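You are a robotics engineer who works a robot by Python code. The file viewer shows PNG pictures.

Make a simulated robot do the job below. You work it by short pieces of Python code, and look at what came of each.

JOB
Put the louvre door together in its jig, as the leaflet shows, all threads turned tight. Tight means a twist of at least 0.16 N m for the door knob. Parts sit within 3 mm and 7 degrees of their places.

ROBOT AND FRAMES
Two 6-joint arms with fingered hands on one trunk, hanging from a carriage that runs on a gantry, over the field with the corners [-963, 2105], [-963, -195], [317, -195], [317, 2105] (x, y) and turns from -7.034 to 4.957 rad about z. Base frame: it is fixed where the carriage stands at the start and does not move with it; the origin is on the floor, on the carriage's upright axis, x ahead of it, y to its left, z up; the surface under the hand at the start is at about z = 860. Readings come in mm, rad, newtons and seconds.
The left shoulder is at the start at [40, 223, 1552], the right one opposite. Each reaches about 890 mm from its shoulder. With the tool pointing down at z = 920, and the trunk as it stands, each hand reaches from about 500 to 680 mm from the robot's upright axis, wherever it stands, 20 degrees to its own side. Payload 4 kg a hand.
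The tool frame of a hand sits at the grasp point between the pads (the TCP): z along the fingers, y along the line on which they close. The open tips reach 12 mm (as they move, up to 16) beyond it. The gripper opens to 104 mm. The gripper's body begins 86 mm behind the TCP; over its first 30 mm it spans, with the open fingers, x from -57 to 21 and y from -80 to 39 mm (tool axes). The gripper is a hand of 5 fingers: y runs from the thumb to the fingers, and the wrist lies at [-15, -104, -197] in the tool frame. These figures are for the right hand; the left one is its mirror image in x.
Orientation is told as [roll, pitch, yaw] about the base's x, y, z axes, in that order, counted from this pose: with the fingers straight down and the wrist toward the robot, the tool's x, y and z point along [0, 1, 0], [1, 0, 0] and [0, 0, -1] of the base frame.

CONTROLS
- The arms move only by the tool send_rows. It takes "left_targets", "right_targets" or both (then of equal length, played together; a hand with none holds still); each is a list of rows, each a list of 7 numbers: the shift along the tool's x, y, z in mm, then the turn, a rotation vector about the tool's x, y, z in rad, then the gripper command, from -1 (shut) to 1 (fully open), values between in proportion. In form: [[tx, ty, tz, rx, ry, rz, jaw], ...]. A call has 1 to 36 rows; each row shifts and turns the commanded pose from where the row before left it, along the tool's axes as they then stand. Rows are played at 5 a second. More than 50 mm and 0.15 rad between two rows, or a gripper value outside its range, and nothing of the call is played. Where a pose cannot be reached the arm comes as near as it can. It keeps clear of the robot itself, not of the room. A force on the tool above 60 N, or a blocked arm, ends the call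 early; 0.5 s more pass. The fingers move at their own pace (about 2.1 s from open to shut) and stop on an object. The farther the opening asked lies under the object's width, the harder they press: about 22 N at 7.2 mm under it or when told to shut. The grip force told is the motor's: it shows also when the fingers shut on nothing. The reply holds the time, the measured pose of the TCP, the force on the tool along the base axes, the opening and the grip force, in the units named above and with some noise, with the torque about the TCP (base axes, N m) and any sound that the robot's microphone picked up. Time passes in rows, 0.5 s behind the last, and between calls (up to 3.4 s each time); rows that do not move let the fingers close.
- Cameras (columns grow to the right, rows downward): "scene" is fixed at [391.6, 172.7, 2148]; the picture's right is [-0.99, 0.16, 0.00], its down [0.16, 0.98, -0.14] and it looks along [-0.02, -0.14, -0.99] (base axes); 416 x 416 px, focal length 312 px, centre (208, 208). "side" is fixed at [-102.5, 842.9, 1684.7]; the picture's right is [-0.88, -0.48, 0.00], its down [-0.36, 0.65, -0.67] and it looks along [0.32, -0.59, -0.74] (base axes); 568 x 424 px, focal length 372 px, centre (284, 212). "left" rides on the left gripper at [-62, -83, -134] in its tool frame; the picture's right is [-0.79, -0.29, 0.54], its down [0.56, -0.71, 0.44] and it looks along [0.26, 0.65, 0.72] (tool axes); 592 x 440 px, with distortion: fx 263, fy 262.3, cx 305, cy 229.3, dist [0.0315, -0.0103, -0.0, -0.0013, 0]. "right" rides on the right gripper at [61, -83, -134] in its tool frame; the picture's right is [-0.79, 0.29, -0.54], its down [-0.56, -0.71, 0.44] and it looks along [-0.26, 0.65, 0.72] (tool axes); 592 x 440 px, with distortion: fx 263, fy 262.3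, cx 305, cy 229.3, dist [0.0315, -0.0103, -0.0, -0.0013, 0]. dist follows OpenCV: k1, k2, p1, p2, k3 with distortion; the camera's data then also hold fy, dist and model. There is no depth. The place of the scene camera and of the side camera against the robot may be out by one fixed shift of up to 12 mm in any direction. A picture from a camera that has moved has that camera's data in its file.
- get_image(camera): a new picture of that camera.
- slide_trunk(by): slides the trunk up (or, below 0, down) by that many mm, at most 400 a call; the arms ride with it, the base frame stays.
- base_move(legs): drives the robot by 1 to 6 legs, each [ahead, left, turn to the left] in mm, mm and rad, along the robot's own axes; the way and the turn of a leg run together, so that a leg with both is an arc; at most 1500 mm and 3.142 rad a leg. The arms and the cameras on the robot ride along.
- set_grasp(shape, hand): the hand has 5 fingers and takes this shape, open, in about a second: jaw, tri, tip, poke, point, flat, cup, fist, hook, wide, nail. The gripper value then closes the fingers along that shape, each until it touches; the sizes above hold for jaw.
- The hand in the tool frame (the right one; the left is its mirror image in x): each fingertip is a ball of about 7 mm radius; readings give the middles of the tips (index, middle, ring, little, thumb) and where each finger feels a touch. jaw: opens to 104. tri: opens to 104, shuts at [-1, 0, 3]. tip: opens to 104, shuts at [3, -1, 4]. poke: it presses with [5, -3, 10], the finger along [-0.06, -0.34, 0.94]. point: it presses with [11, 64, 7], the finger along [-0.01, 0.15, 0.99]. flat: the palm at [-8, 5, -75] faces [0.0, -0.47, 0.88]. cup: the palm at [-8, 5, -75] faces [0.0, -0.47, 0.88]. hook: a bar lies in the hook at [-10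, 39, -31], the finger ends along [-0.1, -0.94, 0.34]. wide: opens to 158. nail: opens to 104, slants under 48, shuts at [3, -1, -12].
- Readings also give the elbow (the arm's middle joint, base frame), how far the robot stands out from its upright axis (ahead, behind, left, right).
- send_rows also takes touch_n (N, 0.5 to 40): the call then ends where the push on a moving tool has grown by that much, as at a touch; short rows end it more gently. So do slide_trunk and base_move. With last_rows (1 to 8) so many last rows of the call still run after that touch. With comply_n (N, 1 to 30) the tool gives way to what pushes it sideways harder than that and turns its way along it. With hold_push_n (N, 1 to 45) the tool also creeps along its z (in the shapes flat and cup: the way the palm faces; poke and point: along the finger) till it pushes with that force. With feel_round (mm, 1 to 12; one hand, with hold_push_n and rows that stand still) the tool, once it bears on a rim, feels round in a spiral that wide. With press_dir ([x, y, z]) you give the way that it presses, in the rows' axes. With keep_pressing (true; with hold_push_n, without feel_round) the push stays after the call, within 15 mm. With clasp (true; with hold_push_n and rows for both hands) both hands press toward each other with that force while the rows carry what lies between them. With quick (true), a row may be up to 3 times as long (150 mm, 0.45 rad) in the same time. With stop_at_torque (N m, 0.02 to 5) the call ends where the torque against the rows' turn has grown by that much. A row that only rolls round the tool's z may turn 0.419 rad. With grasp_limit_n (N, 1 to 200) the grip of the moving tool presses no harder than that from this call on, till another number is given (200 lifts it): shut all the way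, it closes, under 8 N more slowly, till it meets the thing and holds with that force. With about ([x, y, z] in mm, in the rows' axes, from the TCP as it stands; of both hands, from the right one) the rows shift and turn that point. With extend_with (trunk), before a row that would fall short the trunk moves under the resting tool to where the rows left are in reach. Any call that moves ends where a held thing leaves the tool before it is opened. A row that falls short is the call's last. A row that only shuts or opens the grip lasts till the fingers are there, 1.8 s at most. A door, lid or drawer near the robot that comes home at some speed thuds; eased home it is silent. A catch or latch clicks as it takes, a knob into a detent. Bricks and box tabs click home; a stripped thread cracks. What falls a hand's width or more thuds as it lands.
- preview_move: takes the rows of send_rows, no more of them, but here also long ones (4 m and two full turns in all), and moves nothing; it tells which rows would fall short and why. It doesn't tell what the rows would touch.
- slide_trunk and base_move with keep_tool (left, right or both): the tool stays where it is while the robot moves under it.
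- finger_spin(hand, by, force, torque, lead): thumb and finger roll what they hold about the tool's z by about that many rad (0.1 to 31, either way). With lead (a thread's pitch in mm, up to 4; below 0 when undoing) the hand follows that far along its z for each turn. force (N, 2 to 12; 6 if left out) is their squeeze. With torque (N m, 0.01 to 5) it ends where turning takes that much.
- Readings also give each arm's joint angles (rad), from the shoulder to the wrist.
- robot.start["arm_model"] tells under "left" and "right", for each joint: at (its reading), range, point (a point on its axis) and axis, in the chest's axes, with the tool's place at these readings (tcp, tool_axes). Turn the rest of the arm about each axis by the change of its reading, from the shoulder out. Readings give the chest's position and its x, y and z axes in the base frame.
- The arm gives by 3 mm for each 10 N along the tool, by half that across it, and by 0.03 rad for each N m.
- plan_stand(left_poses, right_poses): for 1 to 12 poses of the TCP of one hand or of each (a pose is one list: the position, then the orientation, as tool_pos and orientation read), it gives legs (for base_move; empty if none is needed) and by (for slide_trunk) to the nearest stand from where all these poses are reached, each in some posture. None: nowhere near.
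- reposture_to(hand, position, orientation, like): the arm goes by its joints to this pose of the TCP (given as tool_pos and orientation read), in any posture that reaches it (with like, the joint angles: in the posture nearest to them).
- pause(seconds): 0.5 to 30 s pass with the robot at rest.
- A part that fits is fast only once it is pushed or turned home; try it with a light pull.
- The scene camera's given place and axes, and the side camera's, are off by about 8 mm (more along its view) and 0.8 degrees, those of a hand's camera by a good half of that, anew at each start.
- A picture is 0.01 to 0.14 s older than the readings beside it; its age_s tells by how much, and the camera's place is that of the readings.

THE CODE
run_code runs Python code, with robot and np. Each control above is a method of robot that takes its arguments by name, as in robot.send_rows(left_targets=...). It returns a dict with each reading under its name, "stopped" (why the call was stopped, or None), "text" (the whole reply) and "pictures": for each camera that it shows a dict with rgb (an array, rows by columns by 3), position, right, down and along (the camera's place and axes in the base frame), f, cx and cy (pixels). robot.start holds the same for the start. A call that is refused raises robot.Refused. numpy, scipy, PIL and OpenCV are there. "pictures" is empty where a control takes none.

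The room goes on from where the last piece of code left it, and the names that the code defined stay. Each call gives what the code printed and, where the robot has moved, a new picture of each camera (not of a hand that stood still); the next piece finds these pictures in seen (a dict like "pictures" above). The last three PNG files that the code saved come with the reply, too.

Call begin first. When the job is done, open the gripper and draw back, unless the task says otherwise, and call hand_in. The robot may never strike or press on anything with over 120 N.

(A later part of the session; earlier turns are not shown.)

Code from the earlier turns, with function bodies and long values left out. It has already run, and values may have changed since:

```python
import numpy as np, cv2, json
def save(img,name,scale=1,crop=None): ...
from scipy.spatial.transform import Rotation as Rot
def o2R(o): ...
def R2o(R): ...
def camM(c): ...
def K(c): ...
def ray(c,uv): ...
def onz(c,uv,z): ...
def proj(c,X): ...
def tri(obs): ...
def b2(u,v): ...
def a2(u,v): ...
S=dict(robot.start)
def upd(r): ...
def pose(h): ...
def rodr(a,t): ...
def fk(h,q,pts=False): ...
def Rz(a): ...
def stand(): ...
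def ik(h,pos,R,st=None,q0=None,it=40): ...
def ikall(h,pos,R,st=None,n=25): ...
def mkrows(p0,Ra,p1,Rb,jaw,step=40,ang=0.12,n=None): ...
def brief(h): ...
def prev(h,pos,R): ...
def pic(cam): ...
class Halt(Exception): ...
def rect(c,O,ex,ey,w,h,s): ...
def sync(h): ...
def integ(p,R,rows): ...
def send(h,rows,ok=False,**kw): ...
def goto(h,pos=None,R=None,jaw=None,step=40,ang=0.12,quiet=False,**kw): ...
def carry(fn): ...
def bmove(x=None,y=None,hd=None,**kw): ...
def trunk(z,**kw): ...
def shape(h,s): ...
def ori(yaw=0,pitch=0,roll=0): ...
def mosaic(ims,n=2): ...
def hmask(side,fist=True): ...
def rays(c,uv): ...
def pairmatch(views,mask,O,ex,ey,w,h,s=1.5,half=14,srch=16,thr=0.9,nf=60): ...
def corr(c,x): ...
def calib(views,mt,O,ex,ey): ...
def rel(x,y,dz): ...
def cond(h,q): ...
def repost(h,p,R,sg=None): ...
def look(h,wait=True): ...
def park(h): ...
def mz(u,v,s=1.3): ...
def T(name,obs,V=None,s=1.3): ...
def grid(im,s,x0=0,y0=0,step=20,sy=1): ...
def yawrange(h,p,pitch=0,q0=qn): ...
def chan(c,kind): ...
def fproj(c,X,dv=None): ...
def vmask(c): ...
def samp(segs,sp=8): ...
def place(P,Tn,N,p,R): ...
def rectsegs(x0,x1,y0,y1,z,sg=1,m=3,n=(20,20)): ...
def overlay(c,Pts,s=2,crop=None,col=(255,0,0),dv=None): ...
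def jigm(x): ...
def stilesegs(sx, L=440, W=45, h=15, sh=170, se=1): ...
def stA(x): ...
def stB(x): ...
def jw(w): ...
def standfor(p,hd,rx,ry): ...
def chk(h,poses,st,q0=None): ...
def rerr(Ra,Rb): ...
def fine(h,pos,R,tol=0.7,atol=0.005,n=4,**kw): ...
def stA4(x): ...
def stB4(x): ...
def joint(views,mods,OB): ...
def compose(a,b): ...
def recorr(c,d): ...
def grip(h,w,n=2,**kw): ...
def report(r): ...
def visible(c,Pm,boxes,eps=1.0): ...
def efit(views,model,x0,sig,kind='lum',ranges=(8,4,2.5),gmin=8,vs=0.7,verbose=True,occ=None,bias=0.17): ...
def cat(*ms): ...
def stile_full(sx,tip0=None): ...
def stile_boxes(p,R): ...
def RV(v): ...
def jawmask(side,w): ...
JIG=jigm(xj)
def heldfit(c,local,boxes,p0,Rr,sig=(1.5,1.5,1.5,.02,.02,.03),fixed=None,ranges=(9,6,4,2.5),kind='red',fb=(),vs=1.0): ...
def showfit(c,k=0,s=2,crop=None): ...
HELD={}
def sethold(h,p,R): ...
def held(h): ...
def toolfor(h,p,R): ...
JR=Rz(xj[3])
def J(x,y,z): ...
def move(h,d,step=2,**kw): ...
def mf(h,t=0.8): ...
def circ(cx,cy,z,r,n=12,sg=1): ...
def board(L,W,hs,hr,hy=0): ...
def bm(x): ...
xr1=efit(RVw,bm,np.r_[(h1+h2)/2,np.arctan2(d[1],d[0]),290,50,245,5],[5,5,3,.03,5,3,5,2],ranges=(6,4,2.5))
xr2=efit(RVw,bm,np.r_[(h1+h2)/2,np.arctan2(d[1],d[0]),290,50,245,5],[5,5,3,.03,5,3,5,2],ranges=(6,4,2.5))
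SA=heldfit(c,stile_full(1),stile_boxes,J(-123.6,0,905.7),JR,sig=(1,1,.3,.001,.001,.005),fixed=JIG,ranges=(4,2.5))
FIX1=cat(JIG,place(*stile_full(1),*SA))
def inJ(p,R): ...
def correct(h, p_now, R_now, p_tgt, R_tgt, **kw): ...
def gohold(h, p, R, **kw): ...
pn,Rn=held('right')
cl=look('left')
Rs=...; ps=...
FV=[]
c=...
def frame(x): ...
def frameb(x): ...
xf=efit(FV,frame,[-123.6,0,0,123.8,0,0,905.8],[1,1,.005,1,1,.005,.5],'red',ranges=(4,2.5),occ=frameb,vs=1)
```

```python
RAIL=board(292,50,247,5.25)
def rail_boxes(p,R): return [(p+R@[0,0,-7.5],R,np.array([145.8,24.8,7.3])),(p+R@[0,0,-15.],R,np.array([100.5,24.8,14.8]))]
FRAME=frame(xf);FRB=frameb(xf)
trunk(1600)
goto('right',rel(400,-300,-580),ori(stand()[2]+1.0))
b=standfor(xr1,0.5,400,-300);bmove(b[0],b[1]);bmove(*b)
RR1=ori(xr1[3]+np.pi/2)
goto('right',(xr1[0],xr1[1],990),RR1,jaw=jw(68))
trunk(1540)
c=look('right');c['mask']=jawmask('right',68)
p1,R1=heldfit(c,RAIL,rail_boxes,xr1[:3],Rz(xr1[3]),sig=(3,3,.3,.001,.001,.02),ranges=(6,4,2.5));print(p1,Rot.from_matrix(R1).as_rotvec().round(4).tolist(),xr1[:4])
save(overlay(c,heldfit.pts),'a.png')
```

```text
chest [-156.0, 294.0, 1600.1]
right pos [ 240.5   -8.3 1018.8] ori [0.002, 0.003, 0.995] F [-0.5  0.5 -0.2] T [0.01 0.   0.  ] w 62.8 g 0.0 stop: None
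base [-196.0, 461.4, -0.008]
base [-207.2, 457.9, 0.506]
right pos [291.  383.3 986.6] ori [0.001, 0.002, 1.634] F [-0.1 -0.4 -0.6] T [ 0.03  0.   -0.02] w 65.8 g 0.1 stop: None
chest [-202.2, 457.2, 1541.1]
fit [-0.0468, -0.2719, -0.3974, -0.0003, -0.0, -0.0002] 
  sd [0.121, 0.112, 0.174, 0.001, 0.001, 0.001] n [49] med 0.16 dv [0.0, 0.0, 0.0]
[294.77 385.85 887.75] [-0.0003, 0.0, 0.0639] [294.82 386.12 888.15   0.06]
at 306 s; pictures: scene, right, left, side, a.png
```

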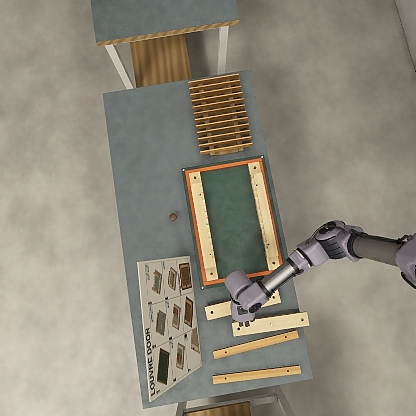

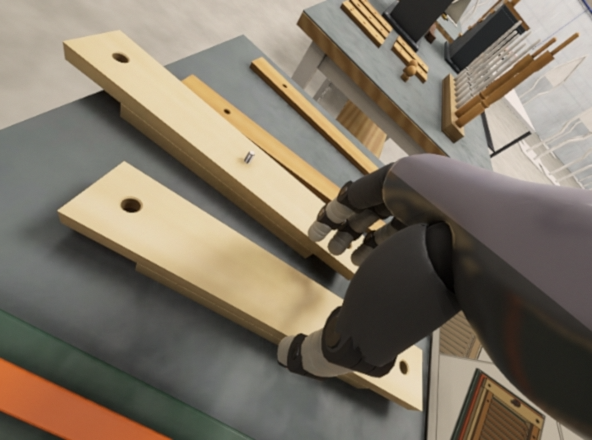

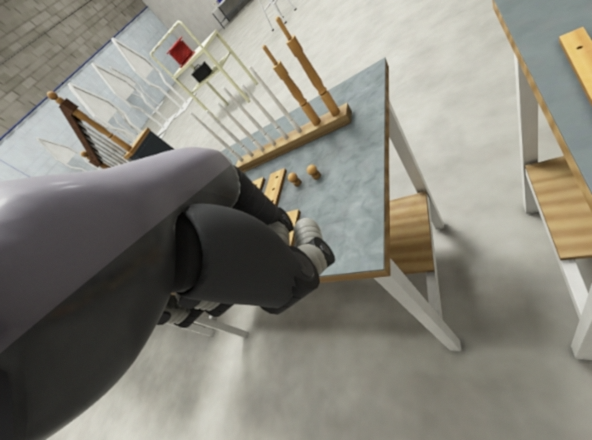

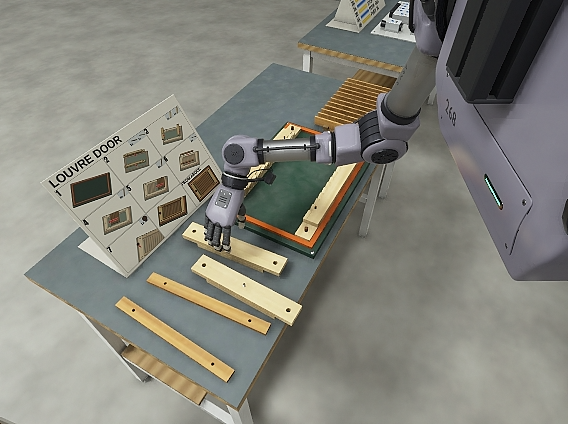

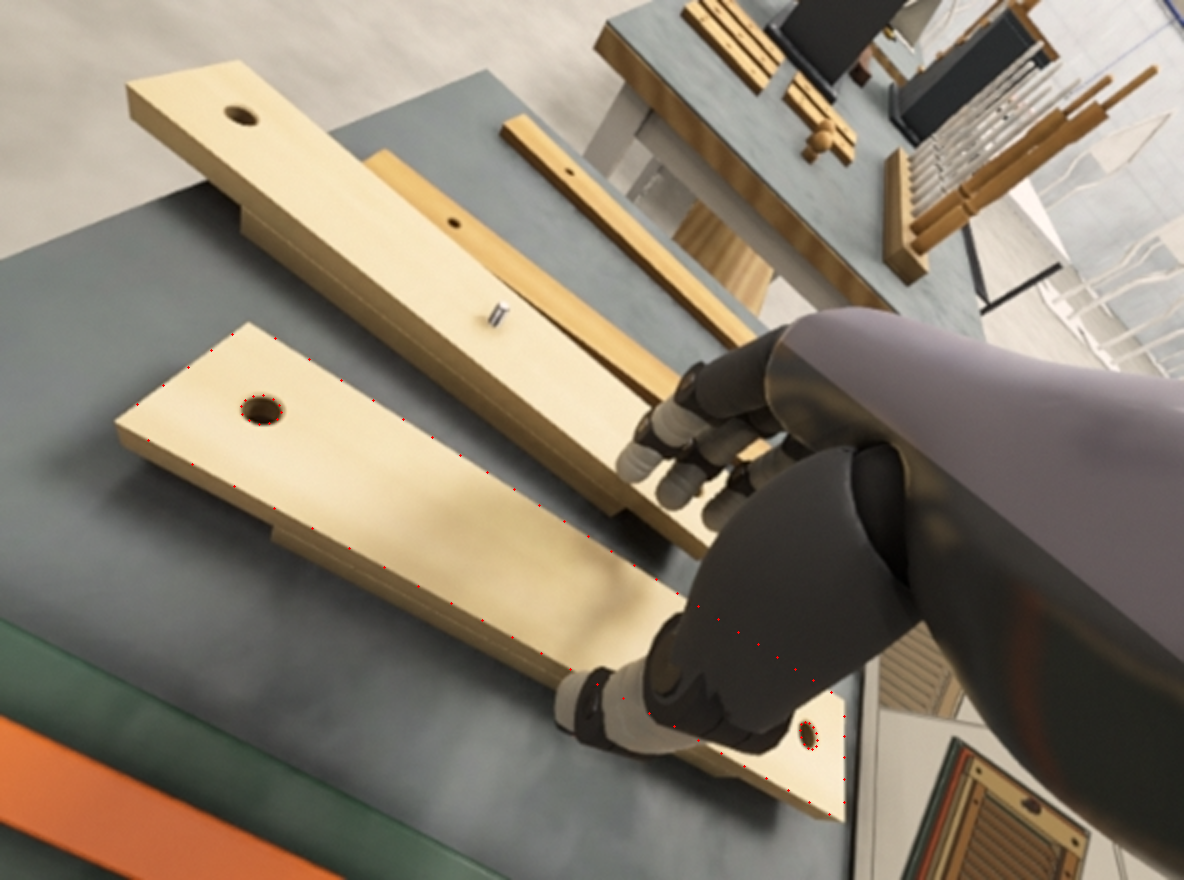

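```python
pg=np.r_[p1[:2],881.]
sync('right');fine('right',pg+[0,0,25],RR1,tol=1)
goto('right',pg,RR1,step=8,touch_n=4)
grip('right',55,1);grip('right',30,3)
move('right',(0,0,30),6)
c=look('right');c['mask']=jawmask('right',50);print(S['right_mean force'])
pt,Rt=pose('right')
ps,Rs=heldfit(c,RAIL,rail_boxes,pt+Rt@[0,0,-7],Rz(R2o(Rt)[2]-np.pi/2-0.02),ranges=(7,4,2.5));sethold('right',ps,Rs);print(HELD['right'])
save(overlay(c,heldfit.pts,2),'a.png')
trunk(1590)
b=standfor(J(0,-195,0),0.3,420,-300);print(b)
bmove(b[0],b[1]);bmove(*b)
sync('right');goto('right',*toolfor('right',J(-0.3,-194.8,960),JR),step=20,ang=0.06)
trunk(1560)
fine('right',*toolfor('right',J(-0.3,-194.8,926),JR),step=10,tol=1)
c=look('right');c['mask']=jawmask('right',50)
ps,Rs=heldfit(c,RAIL,rail_boxes,*held('right'),sig=(1,1,1,.01,.01,.01),fixed=FRAME,fb=FRB,ranges=(5,2.5));inJ(ps,Rs);sethold('right',ps,Rs)
save(showfit(c),'b.png')
```

```text
right pos [294.8 384.8 906.1] ori [-0.004, -0.001, 1.639] F [ 1.  -0.7 -0.3] T [ 0.   -0.04 -0.02] w 65.9 g 0.1 stop: None
right pos [294.7 385.1 881.2] ori [-0.004, -0.001, 1.639] F [-0.4  0.3  0. ] T [-0.03  0.02 -0.02] w 65.9 g 0.0 stop: None
right pos [294.6 385.1 881.3] ori [-0.004, -0.001, 1.639] F [-0.5 -0.2 -0.4] T [ 0.   -0.01  0.02] w 54.0 g 0.1 stop: None
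  tips [[8.8, 34.1, 3.5], [-9.8, 35.1, 3.1], [-29.3, 34.3, 0.4], [-50.0, 34.7, -12.1], [1.0, -35.5, 3.0]] []
right pos [294.6 385.  881.2] ori [-0.007, -0.002, 1.641] F [-0.1 -0.2 -0.8] T [-0.03 -0.03 -0.02] w 41.8 g 22.0 stop: None
  tips [[8.2, 29.9, 4.3], [-10.0, 30.1, 3.9], [-28.0, 30.7, 0.2], [-49.0, 27.3, -11.7], [-0.1, -28.6, 2.4]] [('right_touch', [[7.7, 24.7, 3.8], [-9.9, 25.1, 4.3], [-28.4, 25.5, 0.8], [-48.8, 24.0, -7.7], [1.4, -24.2, 2.9]])]
right pos [294.8 386.1 912.3] ori [-0.005, 0.0, 1.64] F [-0.3 -0.2 -1.9] T [-0.01 -0.03  0.  ] w 41.5 g 21.5 stop: None
[-0.04, -0.37, -2.67]
fit [0.6278, 0.7154, -1.2541, -0.004, 0.0054, -0.0006] 
  sd [0.257, 0.096, 0.135, 0.004, 0.002, 0.001] n [63] med 0.14 dv [-0.0, -0.0, 0.0]
(array([-0.67,  0.67, -5.74]), array([[-1.  , -0.02, -0.01],
       [-0.02,  1.  ,  0.  ],
       [ 0.01,  0.  , -1.  ]]))
chest [-203.8, 455.5, 1587.8]
(np.float64(-218.0010349165642), np.float64(22.218194041059547), 0.3)
base [-214.0, 21.1, 0.507]
base [-218.3, 24.7, 0.311]
right pos [ 270.5 -140.5  951.9] ori [-0.014, 0.0, 1.594] F [-0.2 -0.2 -2.2] T [ 0.   -0.01 -0.02] w 41.5 g 22.3 stop: None
chest [-216.4, 25.8, 1561.7]
right pos [ 271.  -140.4  920.6] ori [-0.008, -0.009, 1.594] F [ 1.3 -0.4 -2.6] T [ 0.01 -0.01 -0.01] w 41.5 g 21.8 stop: None
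fit [-1.674, -0.7282, -0.5298, -0.0022, 0.0066, 0.0019] 
  sd [0.247, 0.12, 0.153, 0.004, 0.002, 0.001] n [201] med 0.18 dv [-0.4, 0.7, -0.7]
in jig [  -1.45 -195.33  926.12] [0.002, 0.0114, 0.0036]
at 324 s; pictures: scene, right, left, side, a.png, b.png
```

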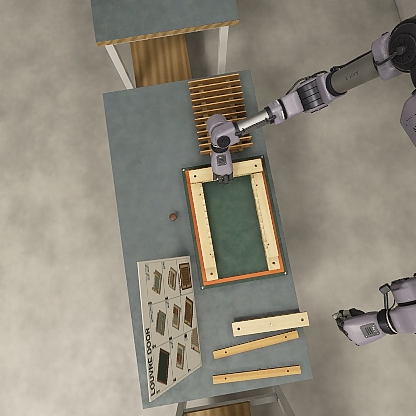

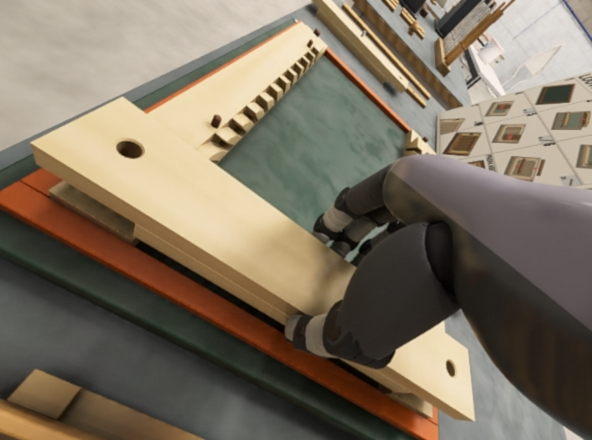

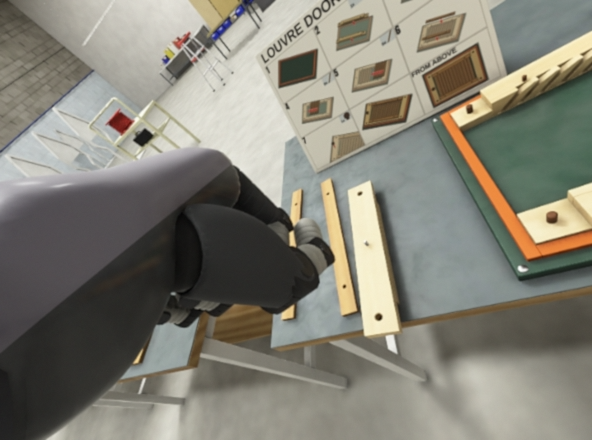

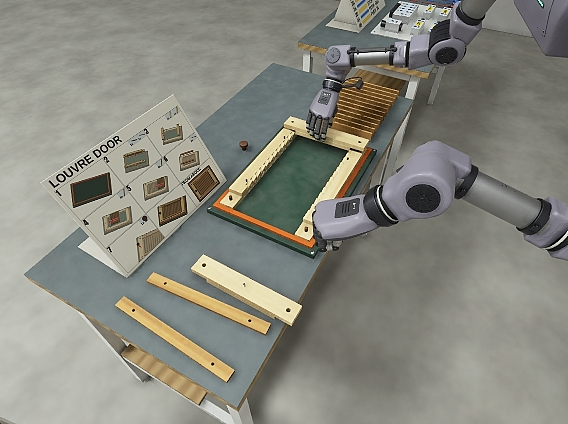

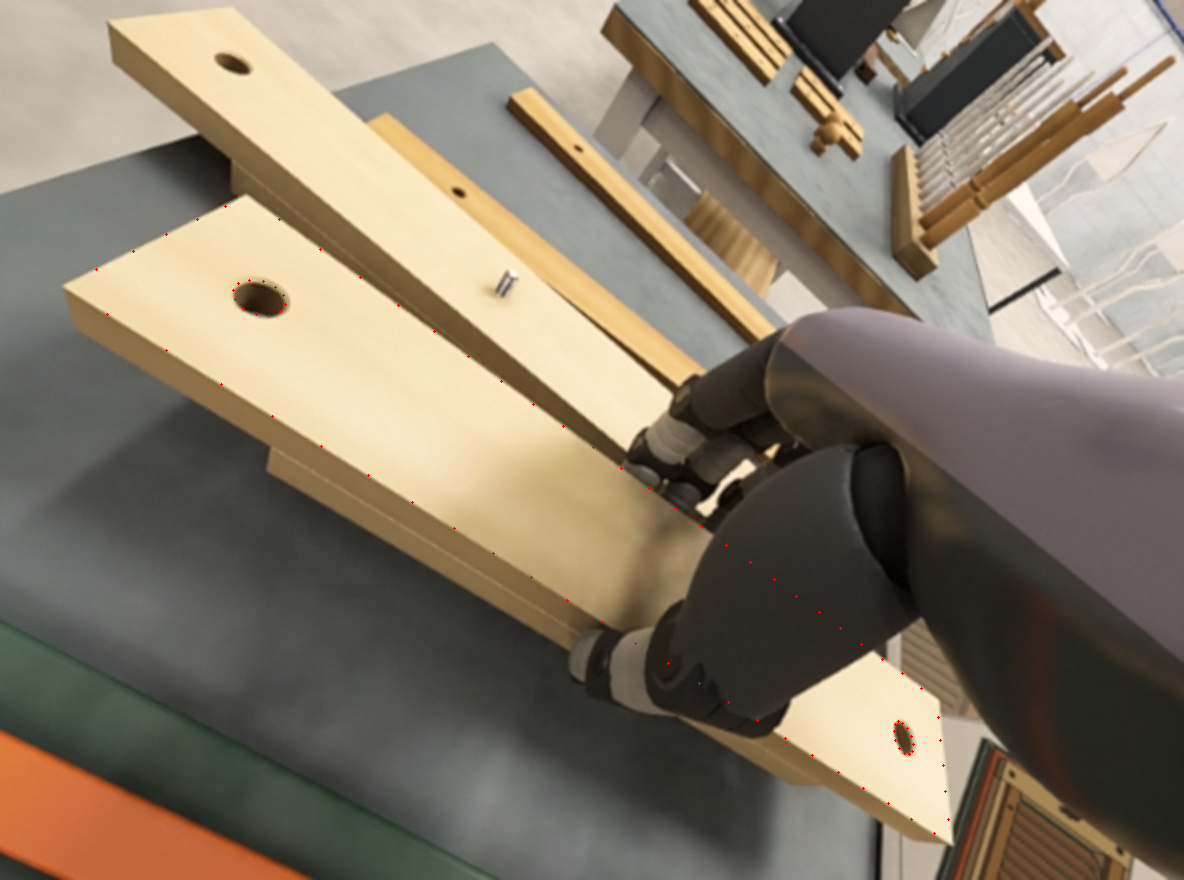

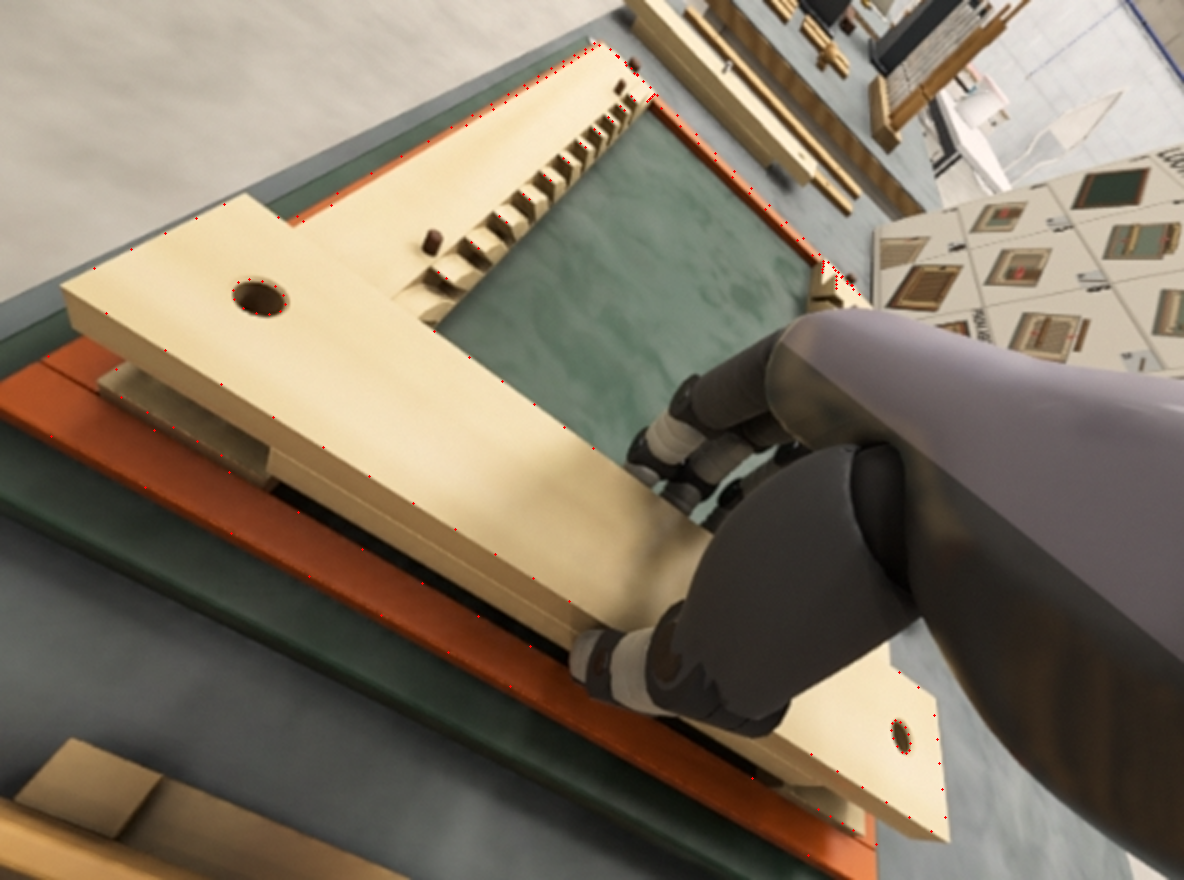

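```python
def see_rail(show=True):
    c=look('right');c['mask']=jawmask('right',50)
    ps,Rs=heldfit(c,RAIL,rail_boxes,*held('right'),sig=(1,1,1,.01,.01,.01),fixed=FRAME,fb=FRB,ranges=(4,2.5));inJ(ps,Rs);sethold('right',ps,Rs)
    print('F',S['right_mean force'],S['right_ft_torque'])
    if show: save(showfit(c),'b.png')
    return ps,Rs
tgt=(-0.2,-195.0)
gohold('right',J(*tgt,922.5),JR,step=1.5);see_rail(False)
gohold('right',J(*tgt,917),JR,step=1,touch_n=3);see_rail()
```

```text
right pos [ 271.7 -138.9  916.8] ori [-0.013, -0.01, 1.593] F [-0.5  0.5 -2.3] T [ 0.   -0.01 -0.01] w 41.4 g 22.0 stop: None
fit [0.849, -0.2948, 0.9386, -0.0041, 0.0111, 0.0014] 
  sd [0.28, 0.123, 0.163, 0.004, 0.002, 0.002] n [204] med 0.24 dv [0.3, -0.8, -0.4]
in jig [  -0.15 -193.93  923.15] [-0.0009, 0.0135, 0.004]
F [0.45, -0.12, -2.26] [-0.03, 0.0, -0.03]
right pos [ 271.  -141.   911.3] ori [-0.032, -0.005, 1.594] F [ 0.3  0.8 -1.9] T [-0.01  0.03 -0.02] w 41.1 g 22.4 stop: None
fit [0.2621, 0.7779, -0.3417, -0.001, 0.0068, -0.0007] 
  sd [0.25, 0.13, 0.158, 0.004, 0.002, 0.001] n [198] med 0.15 dv [-0.2, -0.4, -1.1]
in jig [  -0.99 -195.32  917.11] [-0.0065, 0.0032, 0.0021]
F [0.18, 0.45, -1.23] [0.02, 0.03, -0.03]
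at 328 s; pictures: scene, right, side, b.png
```

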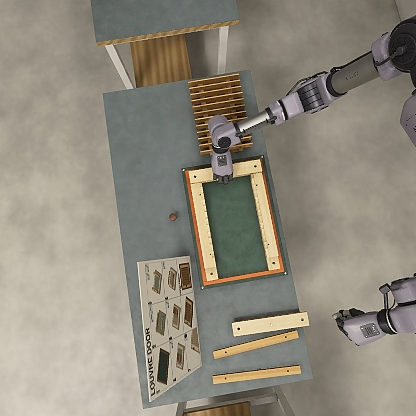

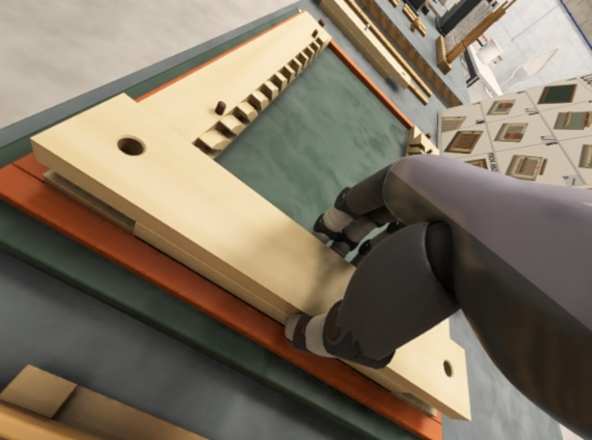

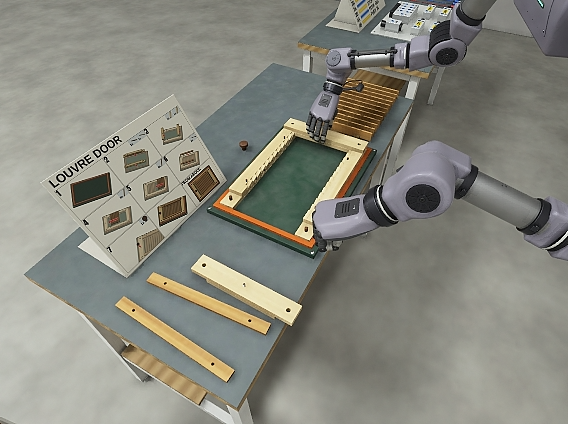

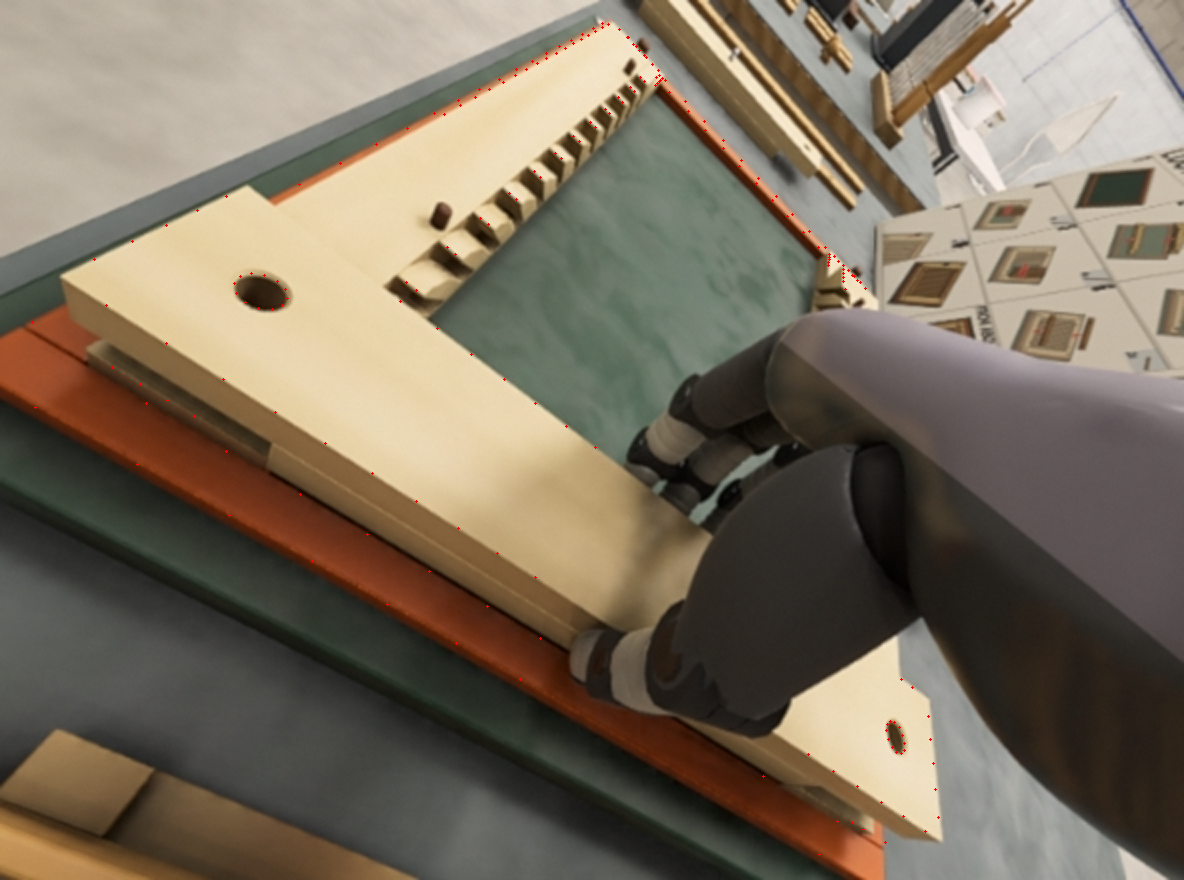

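```python
move('right',(0.3,0.2,-13),1,touch_n=8);see_rail()
```

```text
right pos [ 273.2 -141.7  899.5] ori [-0.034, -0.005, 1.592] F [-2.1  0.1  3.9] T [ 0.   -0.05 -0.01] w 41.1 g 21.1 stop: None
fit [-0.1783, 0.7528, 0.3136, -0.0048, -0.0015, -0.0003] 
  sd [0.265, 0.142, 0.166, 0.004, 0.002, 0.001] n [194] med 0.22 dv [1.0, 1.2, -0.4]
in jig [   1.02 -195.27  905.62] [-0.0113, -0.0003, 0.0018]
F [-1.74, -0.08, 2.87] [-0.04, -0.05, -0.05]
at 332 s; pictures: scene, right, side, b.png
```

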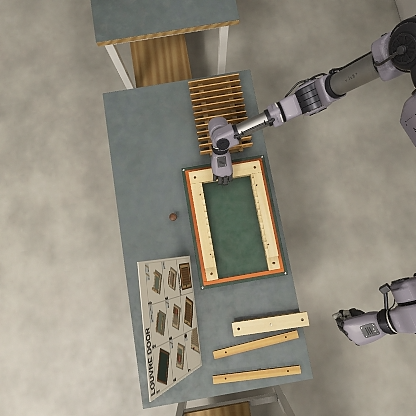

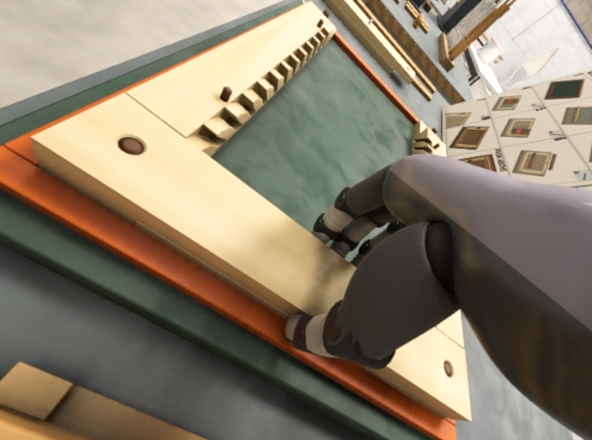

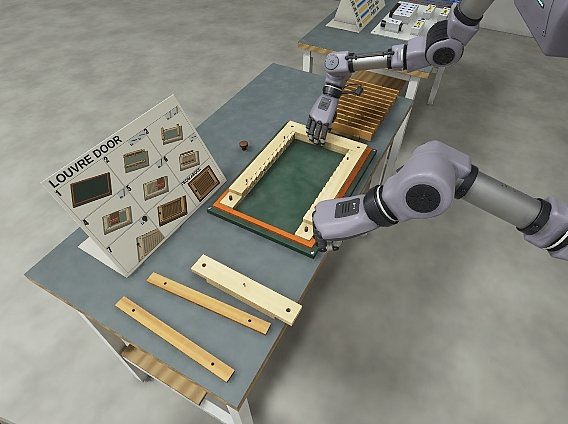

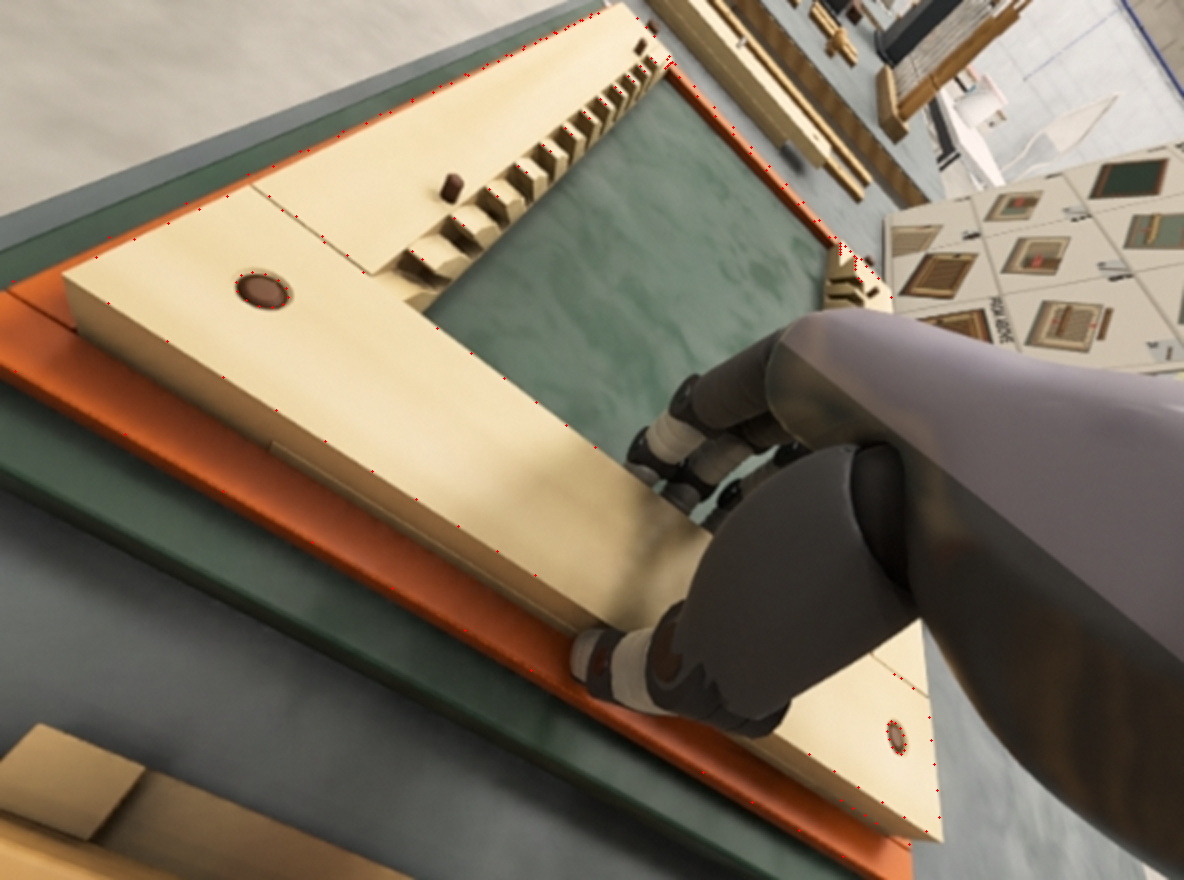

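```python
grip('right',66,2)
move('right',(0,0,60),10)
trunk(1600)
sync('right');goto('right',rel(420,-300,-590),ori(stand()[2]+1.2))
b=standfor(xr2,0.35,420,-300);print(b);bmove(b[0],b[1]);bmove(*b)
RR2=ori(xr2[3]+np.pi/2)
goto('right',(xr2[0],xr2[1],990),RR2,jaw=jw(64))
trunk(1540)
c=look('right');c['mask']=jawmask('right',68)
p1,R1=heldfit(c,RAIL,rail_boxes,xr2[:3],Rz(xr2[3]),sig=(3,3,.3,.001,.001,.02),ranges=(6,4,2.5));print(p1,Rot.from_matrix(R1).as_rotvec().round(4).tolist(),xr2[:4])
save(overlay(c,heldfit.pts),'a.png')
```

```text
right pos [ 272.9 -141.8  899.8] ori [-0.034, -0.005, 1.594] F [-0.8 -0.1  0.1] T [0.   0.01 0.04] w 65.6 g 0.1 stop: None
  tips [[9.1, 40.0, 3.8], [-10.0, 40.0, 3.7], [-29.0, 40.5, 0.6], [-51.7, 40.2, -11.4], [-0.1, -43.0, 3.2]] []
right pos [ 273.4 -144.   958.4] ori [-0.037, -0.006, 1.588] F [-0.2 -1.1 -0.9] T [0.01 0.01 0.01] w 65.6 g 0.2 stop: None
chest [-216.8, 26.6, 1598.8]
right pos [ 271.8 -134.4 1008.9] ori [-0.003, 0.003, 1.512] F [0.7 0.4 0. ] T [ 0.02  0.02 -0.03] w 65.6 g 0.1 stop: None
(np.float64(-293.63013101945717), np.float64(612.0320426199306), 0.35)
base [-289.7, 608.9, 0.305]
base [-296.2, 613.7, 0.346]
right pos [202.5 469.8 990.3] ori [-0.004, 0.001, 1.549] F [ 0.1  0.3 -0.8] T [ 0.    0.   -0.02] w 63.8 g 0.0 stop: None
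chest [-293.0, 612.9, 1541.1]
fit [1.1257, 1.4573, 0.2394, -0.0002, -0.0001, -0.0001] 
  sd [0.13, 0.14, 0.217, 0.001, 0.001, 0.001] n [47] med 0.12 dv [-0.0, -0.0, -0.0]
[204.9  475.69 888.3 ] [-0.0002, -0.0001, -0.0275] [203.78 474.24 888.06  -0.03]
at 344 s; pictures: scene, right, left, side, a.png
```

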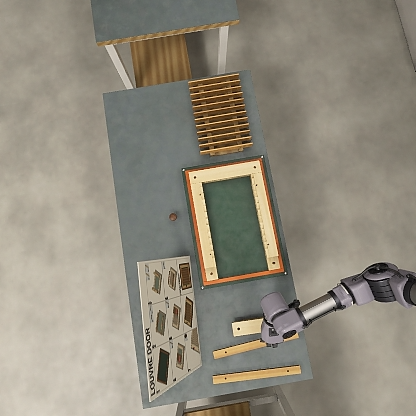

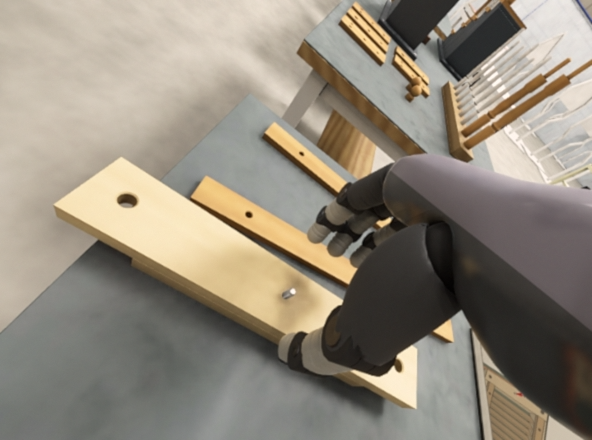

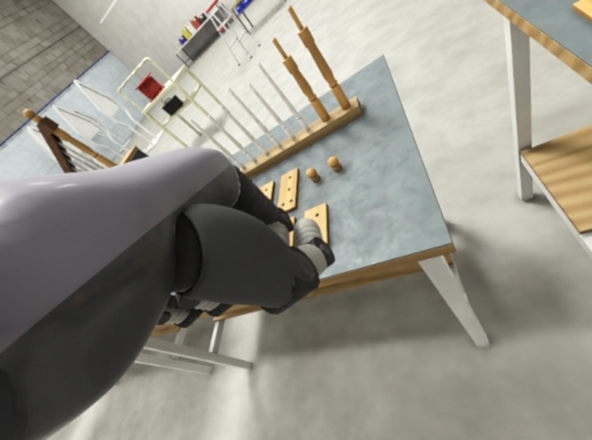

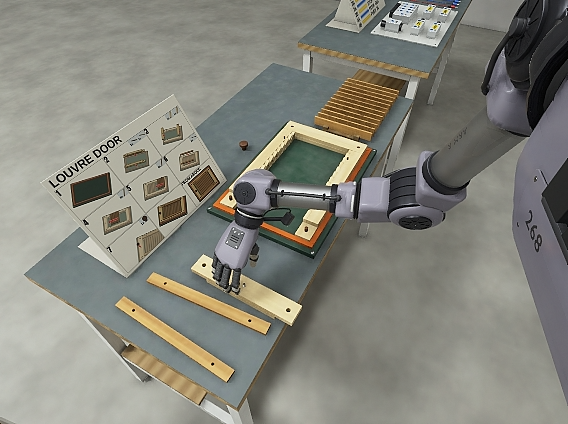

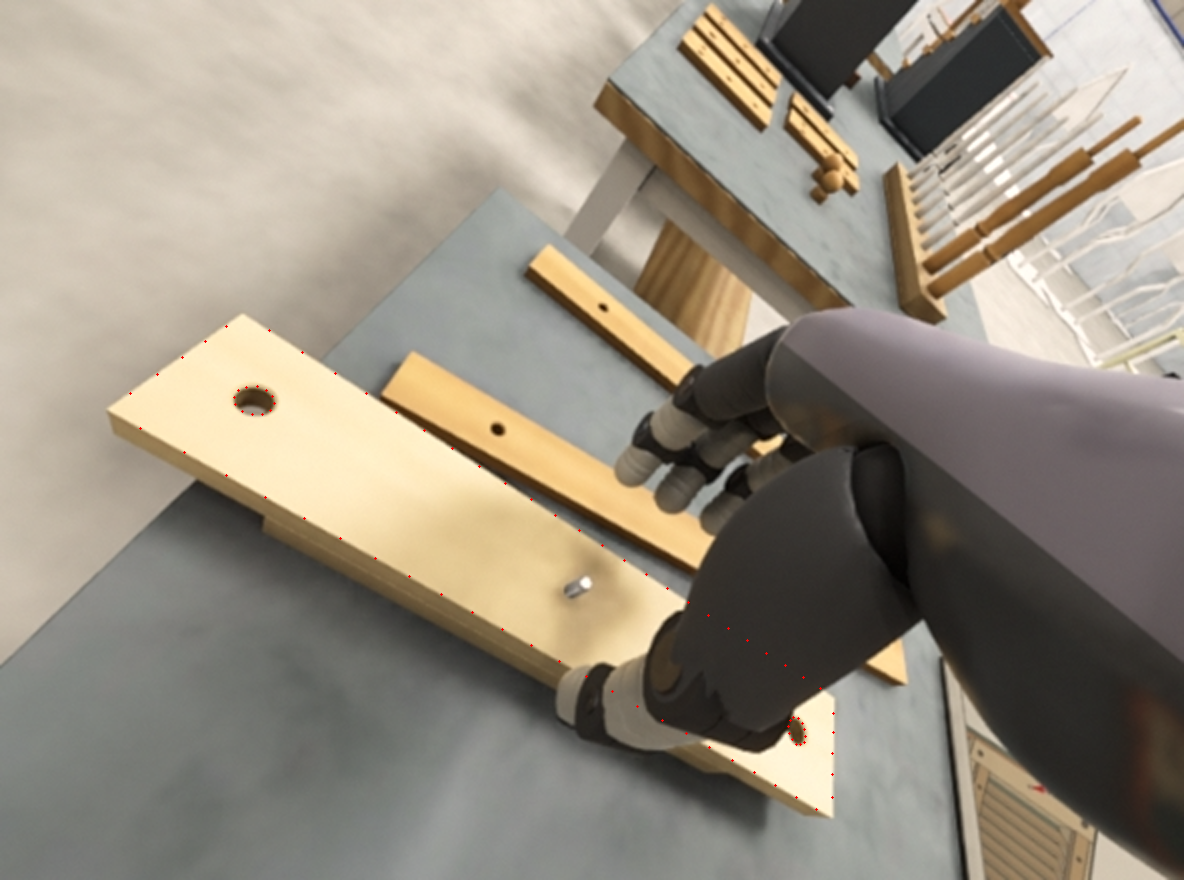

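```python
pg=np.r_[p1[:2]-0.3,881.]
sync('right');fine('right',pg+[0,0,25],RR2,tol=1)
goto('right',pg,RR2,step=8,touch_n=4)
grip('right',55,1);grip('right',30,3)
move('right',(0,0,30),6)
c=look('right');c['mask']=jawmask('right',50);print(S['right_mean force'])
pt,Rt=pose('right')
ps,Rs=heldfit(c,RAIL,rail_boxes,pt+Rt@[0,0,-7],Rz(R2o(Rt)[2]-np.pi/2-0.02),ranges=(7,4,2.5));sethold('right',ps,Rs);print(HELD['right'])
trunk(1590)
b=standfor(J(0,195,0),0.35,420,-300);print(b)
bmove(*b)
sync('right');goto('right',*toolfor('right',J(-0.3,195.2,960),JR),step=20,ang=0.06)
trunk(1560)
fine('right',*toolfor('right',J(-0.3,195.2,926),JR),step=10,tol=1)
FRAME=cat(frame(xf),place(*RAIL,J(0,-195,905.7),JR));FRB=frameb(xf)+rail_boxes(J(0,-195,905.7),JR)
see_rail()
```

```text
right pos [203.9 476.4 903.7] ori [-0.002, 0.001, 1.55] F [-0.3 -0.2  0.3] T [ 0.04 -0.02 -0.01] w 63.8 g 0.1 stop: None
right pos [205.4 474.7 880.2] ori [-0.004, 0.001, 1.55] F [ 0.5 -0.6 -0.2] T [ 0.    0.   -0.01] w 63.8 g 0.1 stop: None
right pos [205.3 474.9 880.1] ori [-0.002, 0.001, 1.55] F [ 0.4 -0.4  0.3] T [-0.03  0.01 -0.02] w 54.1 g 0.1 stop: None
  tips [[8.0, 33.7, 4.1], [-10.1, 34.6, 3.6], [-28.7, 34.8, 1.5], [-51.1, 34.8, -11.6], [-0.5, -34.9, 2.6]] []
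right pos [205.2 475.  879.9] ori [-0.004, 0.001, 1.55] F [-0.5  0.3  0. ] T [ 0.04 -0.02 -0.05] w 41.6 g 22.4 stop: None
  tips [[7.7, 29.0, 4.2], [-10.7, 29.2, 2.9], [-27.7, 29.7, 0.0], [-48.2, 26.9, -11.6], [0.8, -29.1, 2.9]] [('right_touch', [[7.1, 25.6, 3.7], [-9.7, 24.9, 2.6], [-28.0, 23.7, -0.2], [-48.3, 23.2, -9.4], [0.6, -24.7, 2.9]])]
right pos [203.  475.  910.2] ori [-0.002, 0.001, 1.55] F [-0.1  0.  -2.6] T [ 0.01  0.   -0.02] w 41.2 g 21.9 stop: None
[0.13, -0.06, -2.2]
fit [-0.153, -0.1029, 0.3428, -0.0084, 0.006, -0.0065] 
  sd [0.253, 0.121, 0.138, 0.005, 0.002, 0.001] n [60] med 0.19 dv [0.0, 0.0, -0.0]
(array([ 0.15, -0.11, -7.34]), array([[-1.  , -0.03, -0.01],
       [-0.03,  1.  ,  0.01],
       [ 0.01,  0.01, -1.  ]]))
chest [-293.7, 612.7, 1589.1]
(np.float64(-225.8454373275934), np.float64(387.53032416464623), 0.35)
base [-218.3, 388.6, 0.343]
right pos [271.4 250.8 953.1] ori [-0.006, -0.012, 1.598] F [ 0.2  0.3 -1.9] T [-0.01  0.01  0.01] w 41.1 g 22.1 stop: None
chest [-222.7, 384.6, 1562.1]
right pos [270.3 250.6 918.8] ori [-0.007, -0.004, 1.598] F [ 0.3  0.4 -2.5] T [-0.01  0.01 -0.02] w 40.7 g 22.4 stop: None
fit [-0.6932, 0.258, 0.1688, -0.0004, 0.008, 0.0036] 
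  sd [0.236, 0.139, 0.197, 0.004, 0.002, 0.001] n [78] med 0.12 dv [-0.1, -0.4, -0.5]
in jig [ -2.05 195.88 926.21] [-0.0039, 0.0088, 0.0034]
F [-0.36, 0.13, -2.37] [0.03, -0.01, 0.03]
at 360 s; pictures: scene, right, left, side, b.png
```

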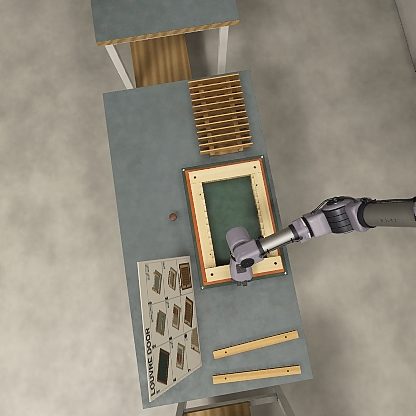

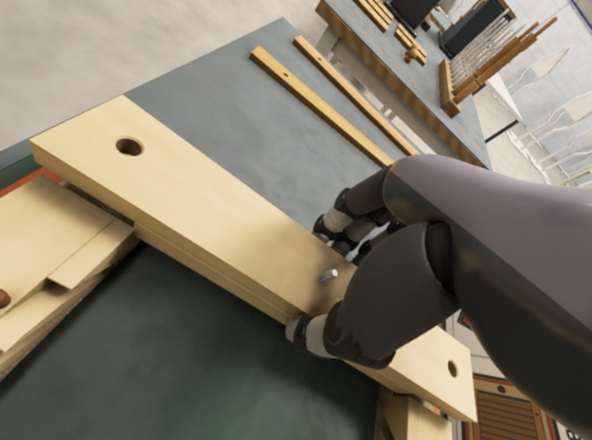

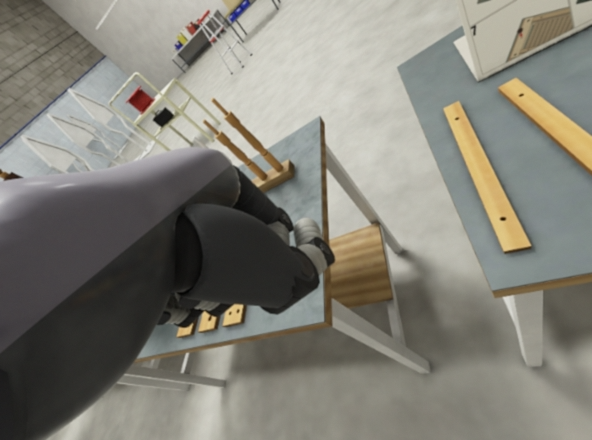

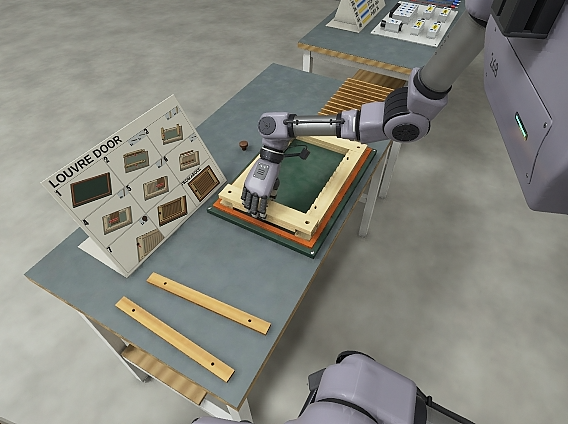

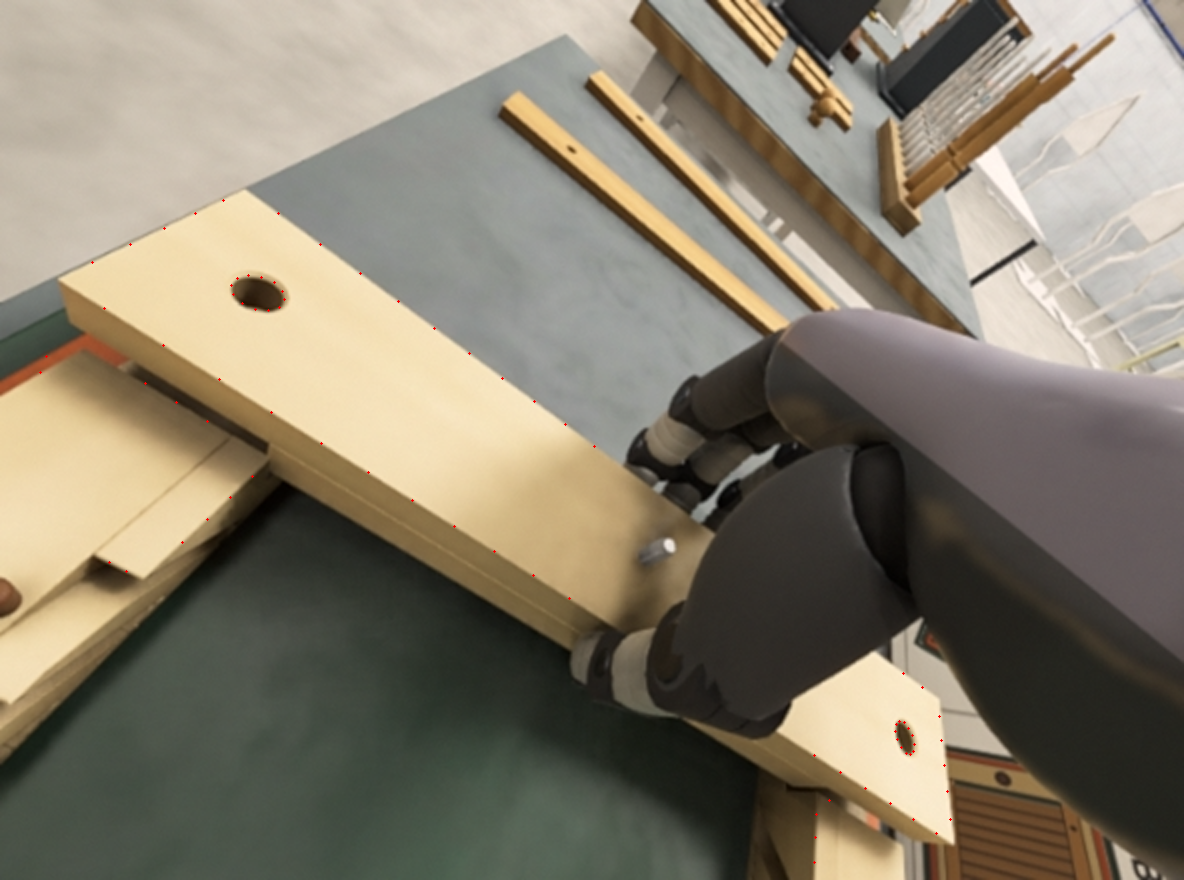

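```python
tgt=(-0.2,195.3)
gohold('right',J(*tgt,922.5),JR,step=1.5);ps,Rs=see_rail(False)
gohold('right',J(*tgt,917),Rs,step=1,touch_n=3);ps,Rs=see_rail(False)
if ps[2]<918.5:
    gohold('right',J(*tgt,904),Rs,step=1,touch_n=8);see_rail()
```

```text
right pos [273.1 251.3 916.7] ori [-0.017, -0.011, 1.597] F [-0.1  0.  -2.7] T [-0.02 -0.01  0.02] w 40.6 g 22.3 stop: None
fit [-0.4387, -1.161, -1.1818, -0.002, 0.0066, -0.0025] 
  sd [0.247, 0.143, 0.191, 0.004, 0.002, 0.001] n [79] med 0.13 dv [0.5, 0.7, 0.5]
in jig [  0.24 195.67 923.12] [0.0013, 0.0056, -0.0022]
F [-0.37, -0.07, -2.5] [-0.01, -0.01, -0.01]
  >> stopped in row 7 (right hand): the force on the tool changed by as much as was asked; the commanded pose now lies on the row's line, as far along as the tool got
right pos [272.8 248.8 913.1] ori [-0.017, -0.011, 1.597] F [-0.6 -0.5 -1.9] T [-0.03 -0.02 -0.02] w 40.6 g 22.1 stop: stopped in row 7 (right hand): the force on the tool changed by as much as was asked; the commanded pose now lies on the row's line, as far along as the tool got
fit [-0.0122, 2.0054, 0.6299, -0.0034, -0.0029, -0.0022] 
  sd [0.25, 0.141, 0.191, 0.004, 0.002, 0.001] n [76] med 0.11 dv [-0.6, 0.7, 0.1]
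in jig [ -0.07 194.87 920.05] [-0.0021, 0.0027, -0.0024]
F [-0.24, 0.29, -1.45] [-0.04, 0.0, 0.01]
at 363 s; pictures: scene, right, side
```

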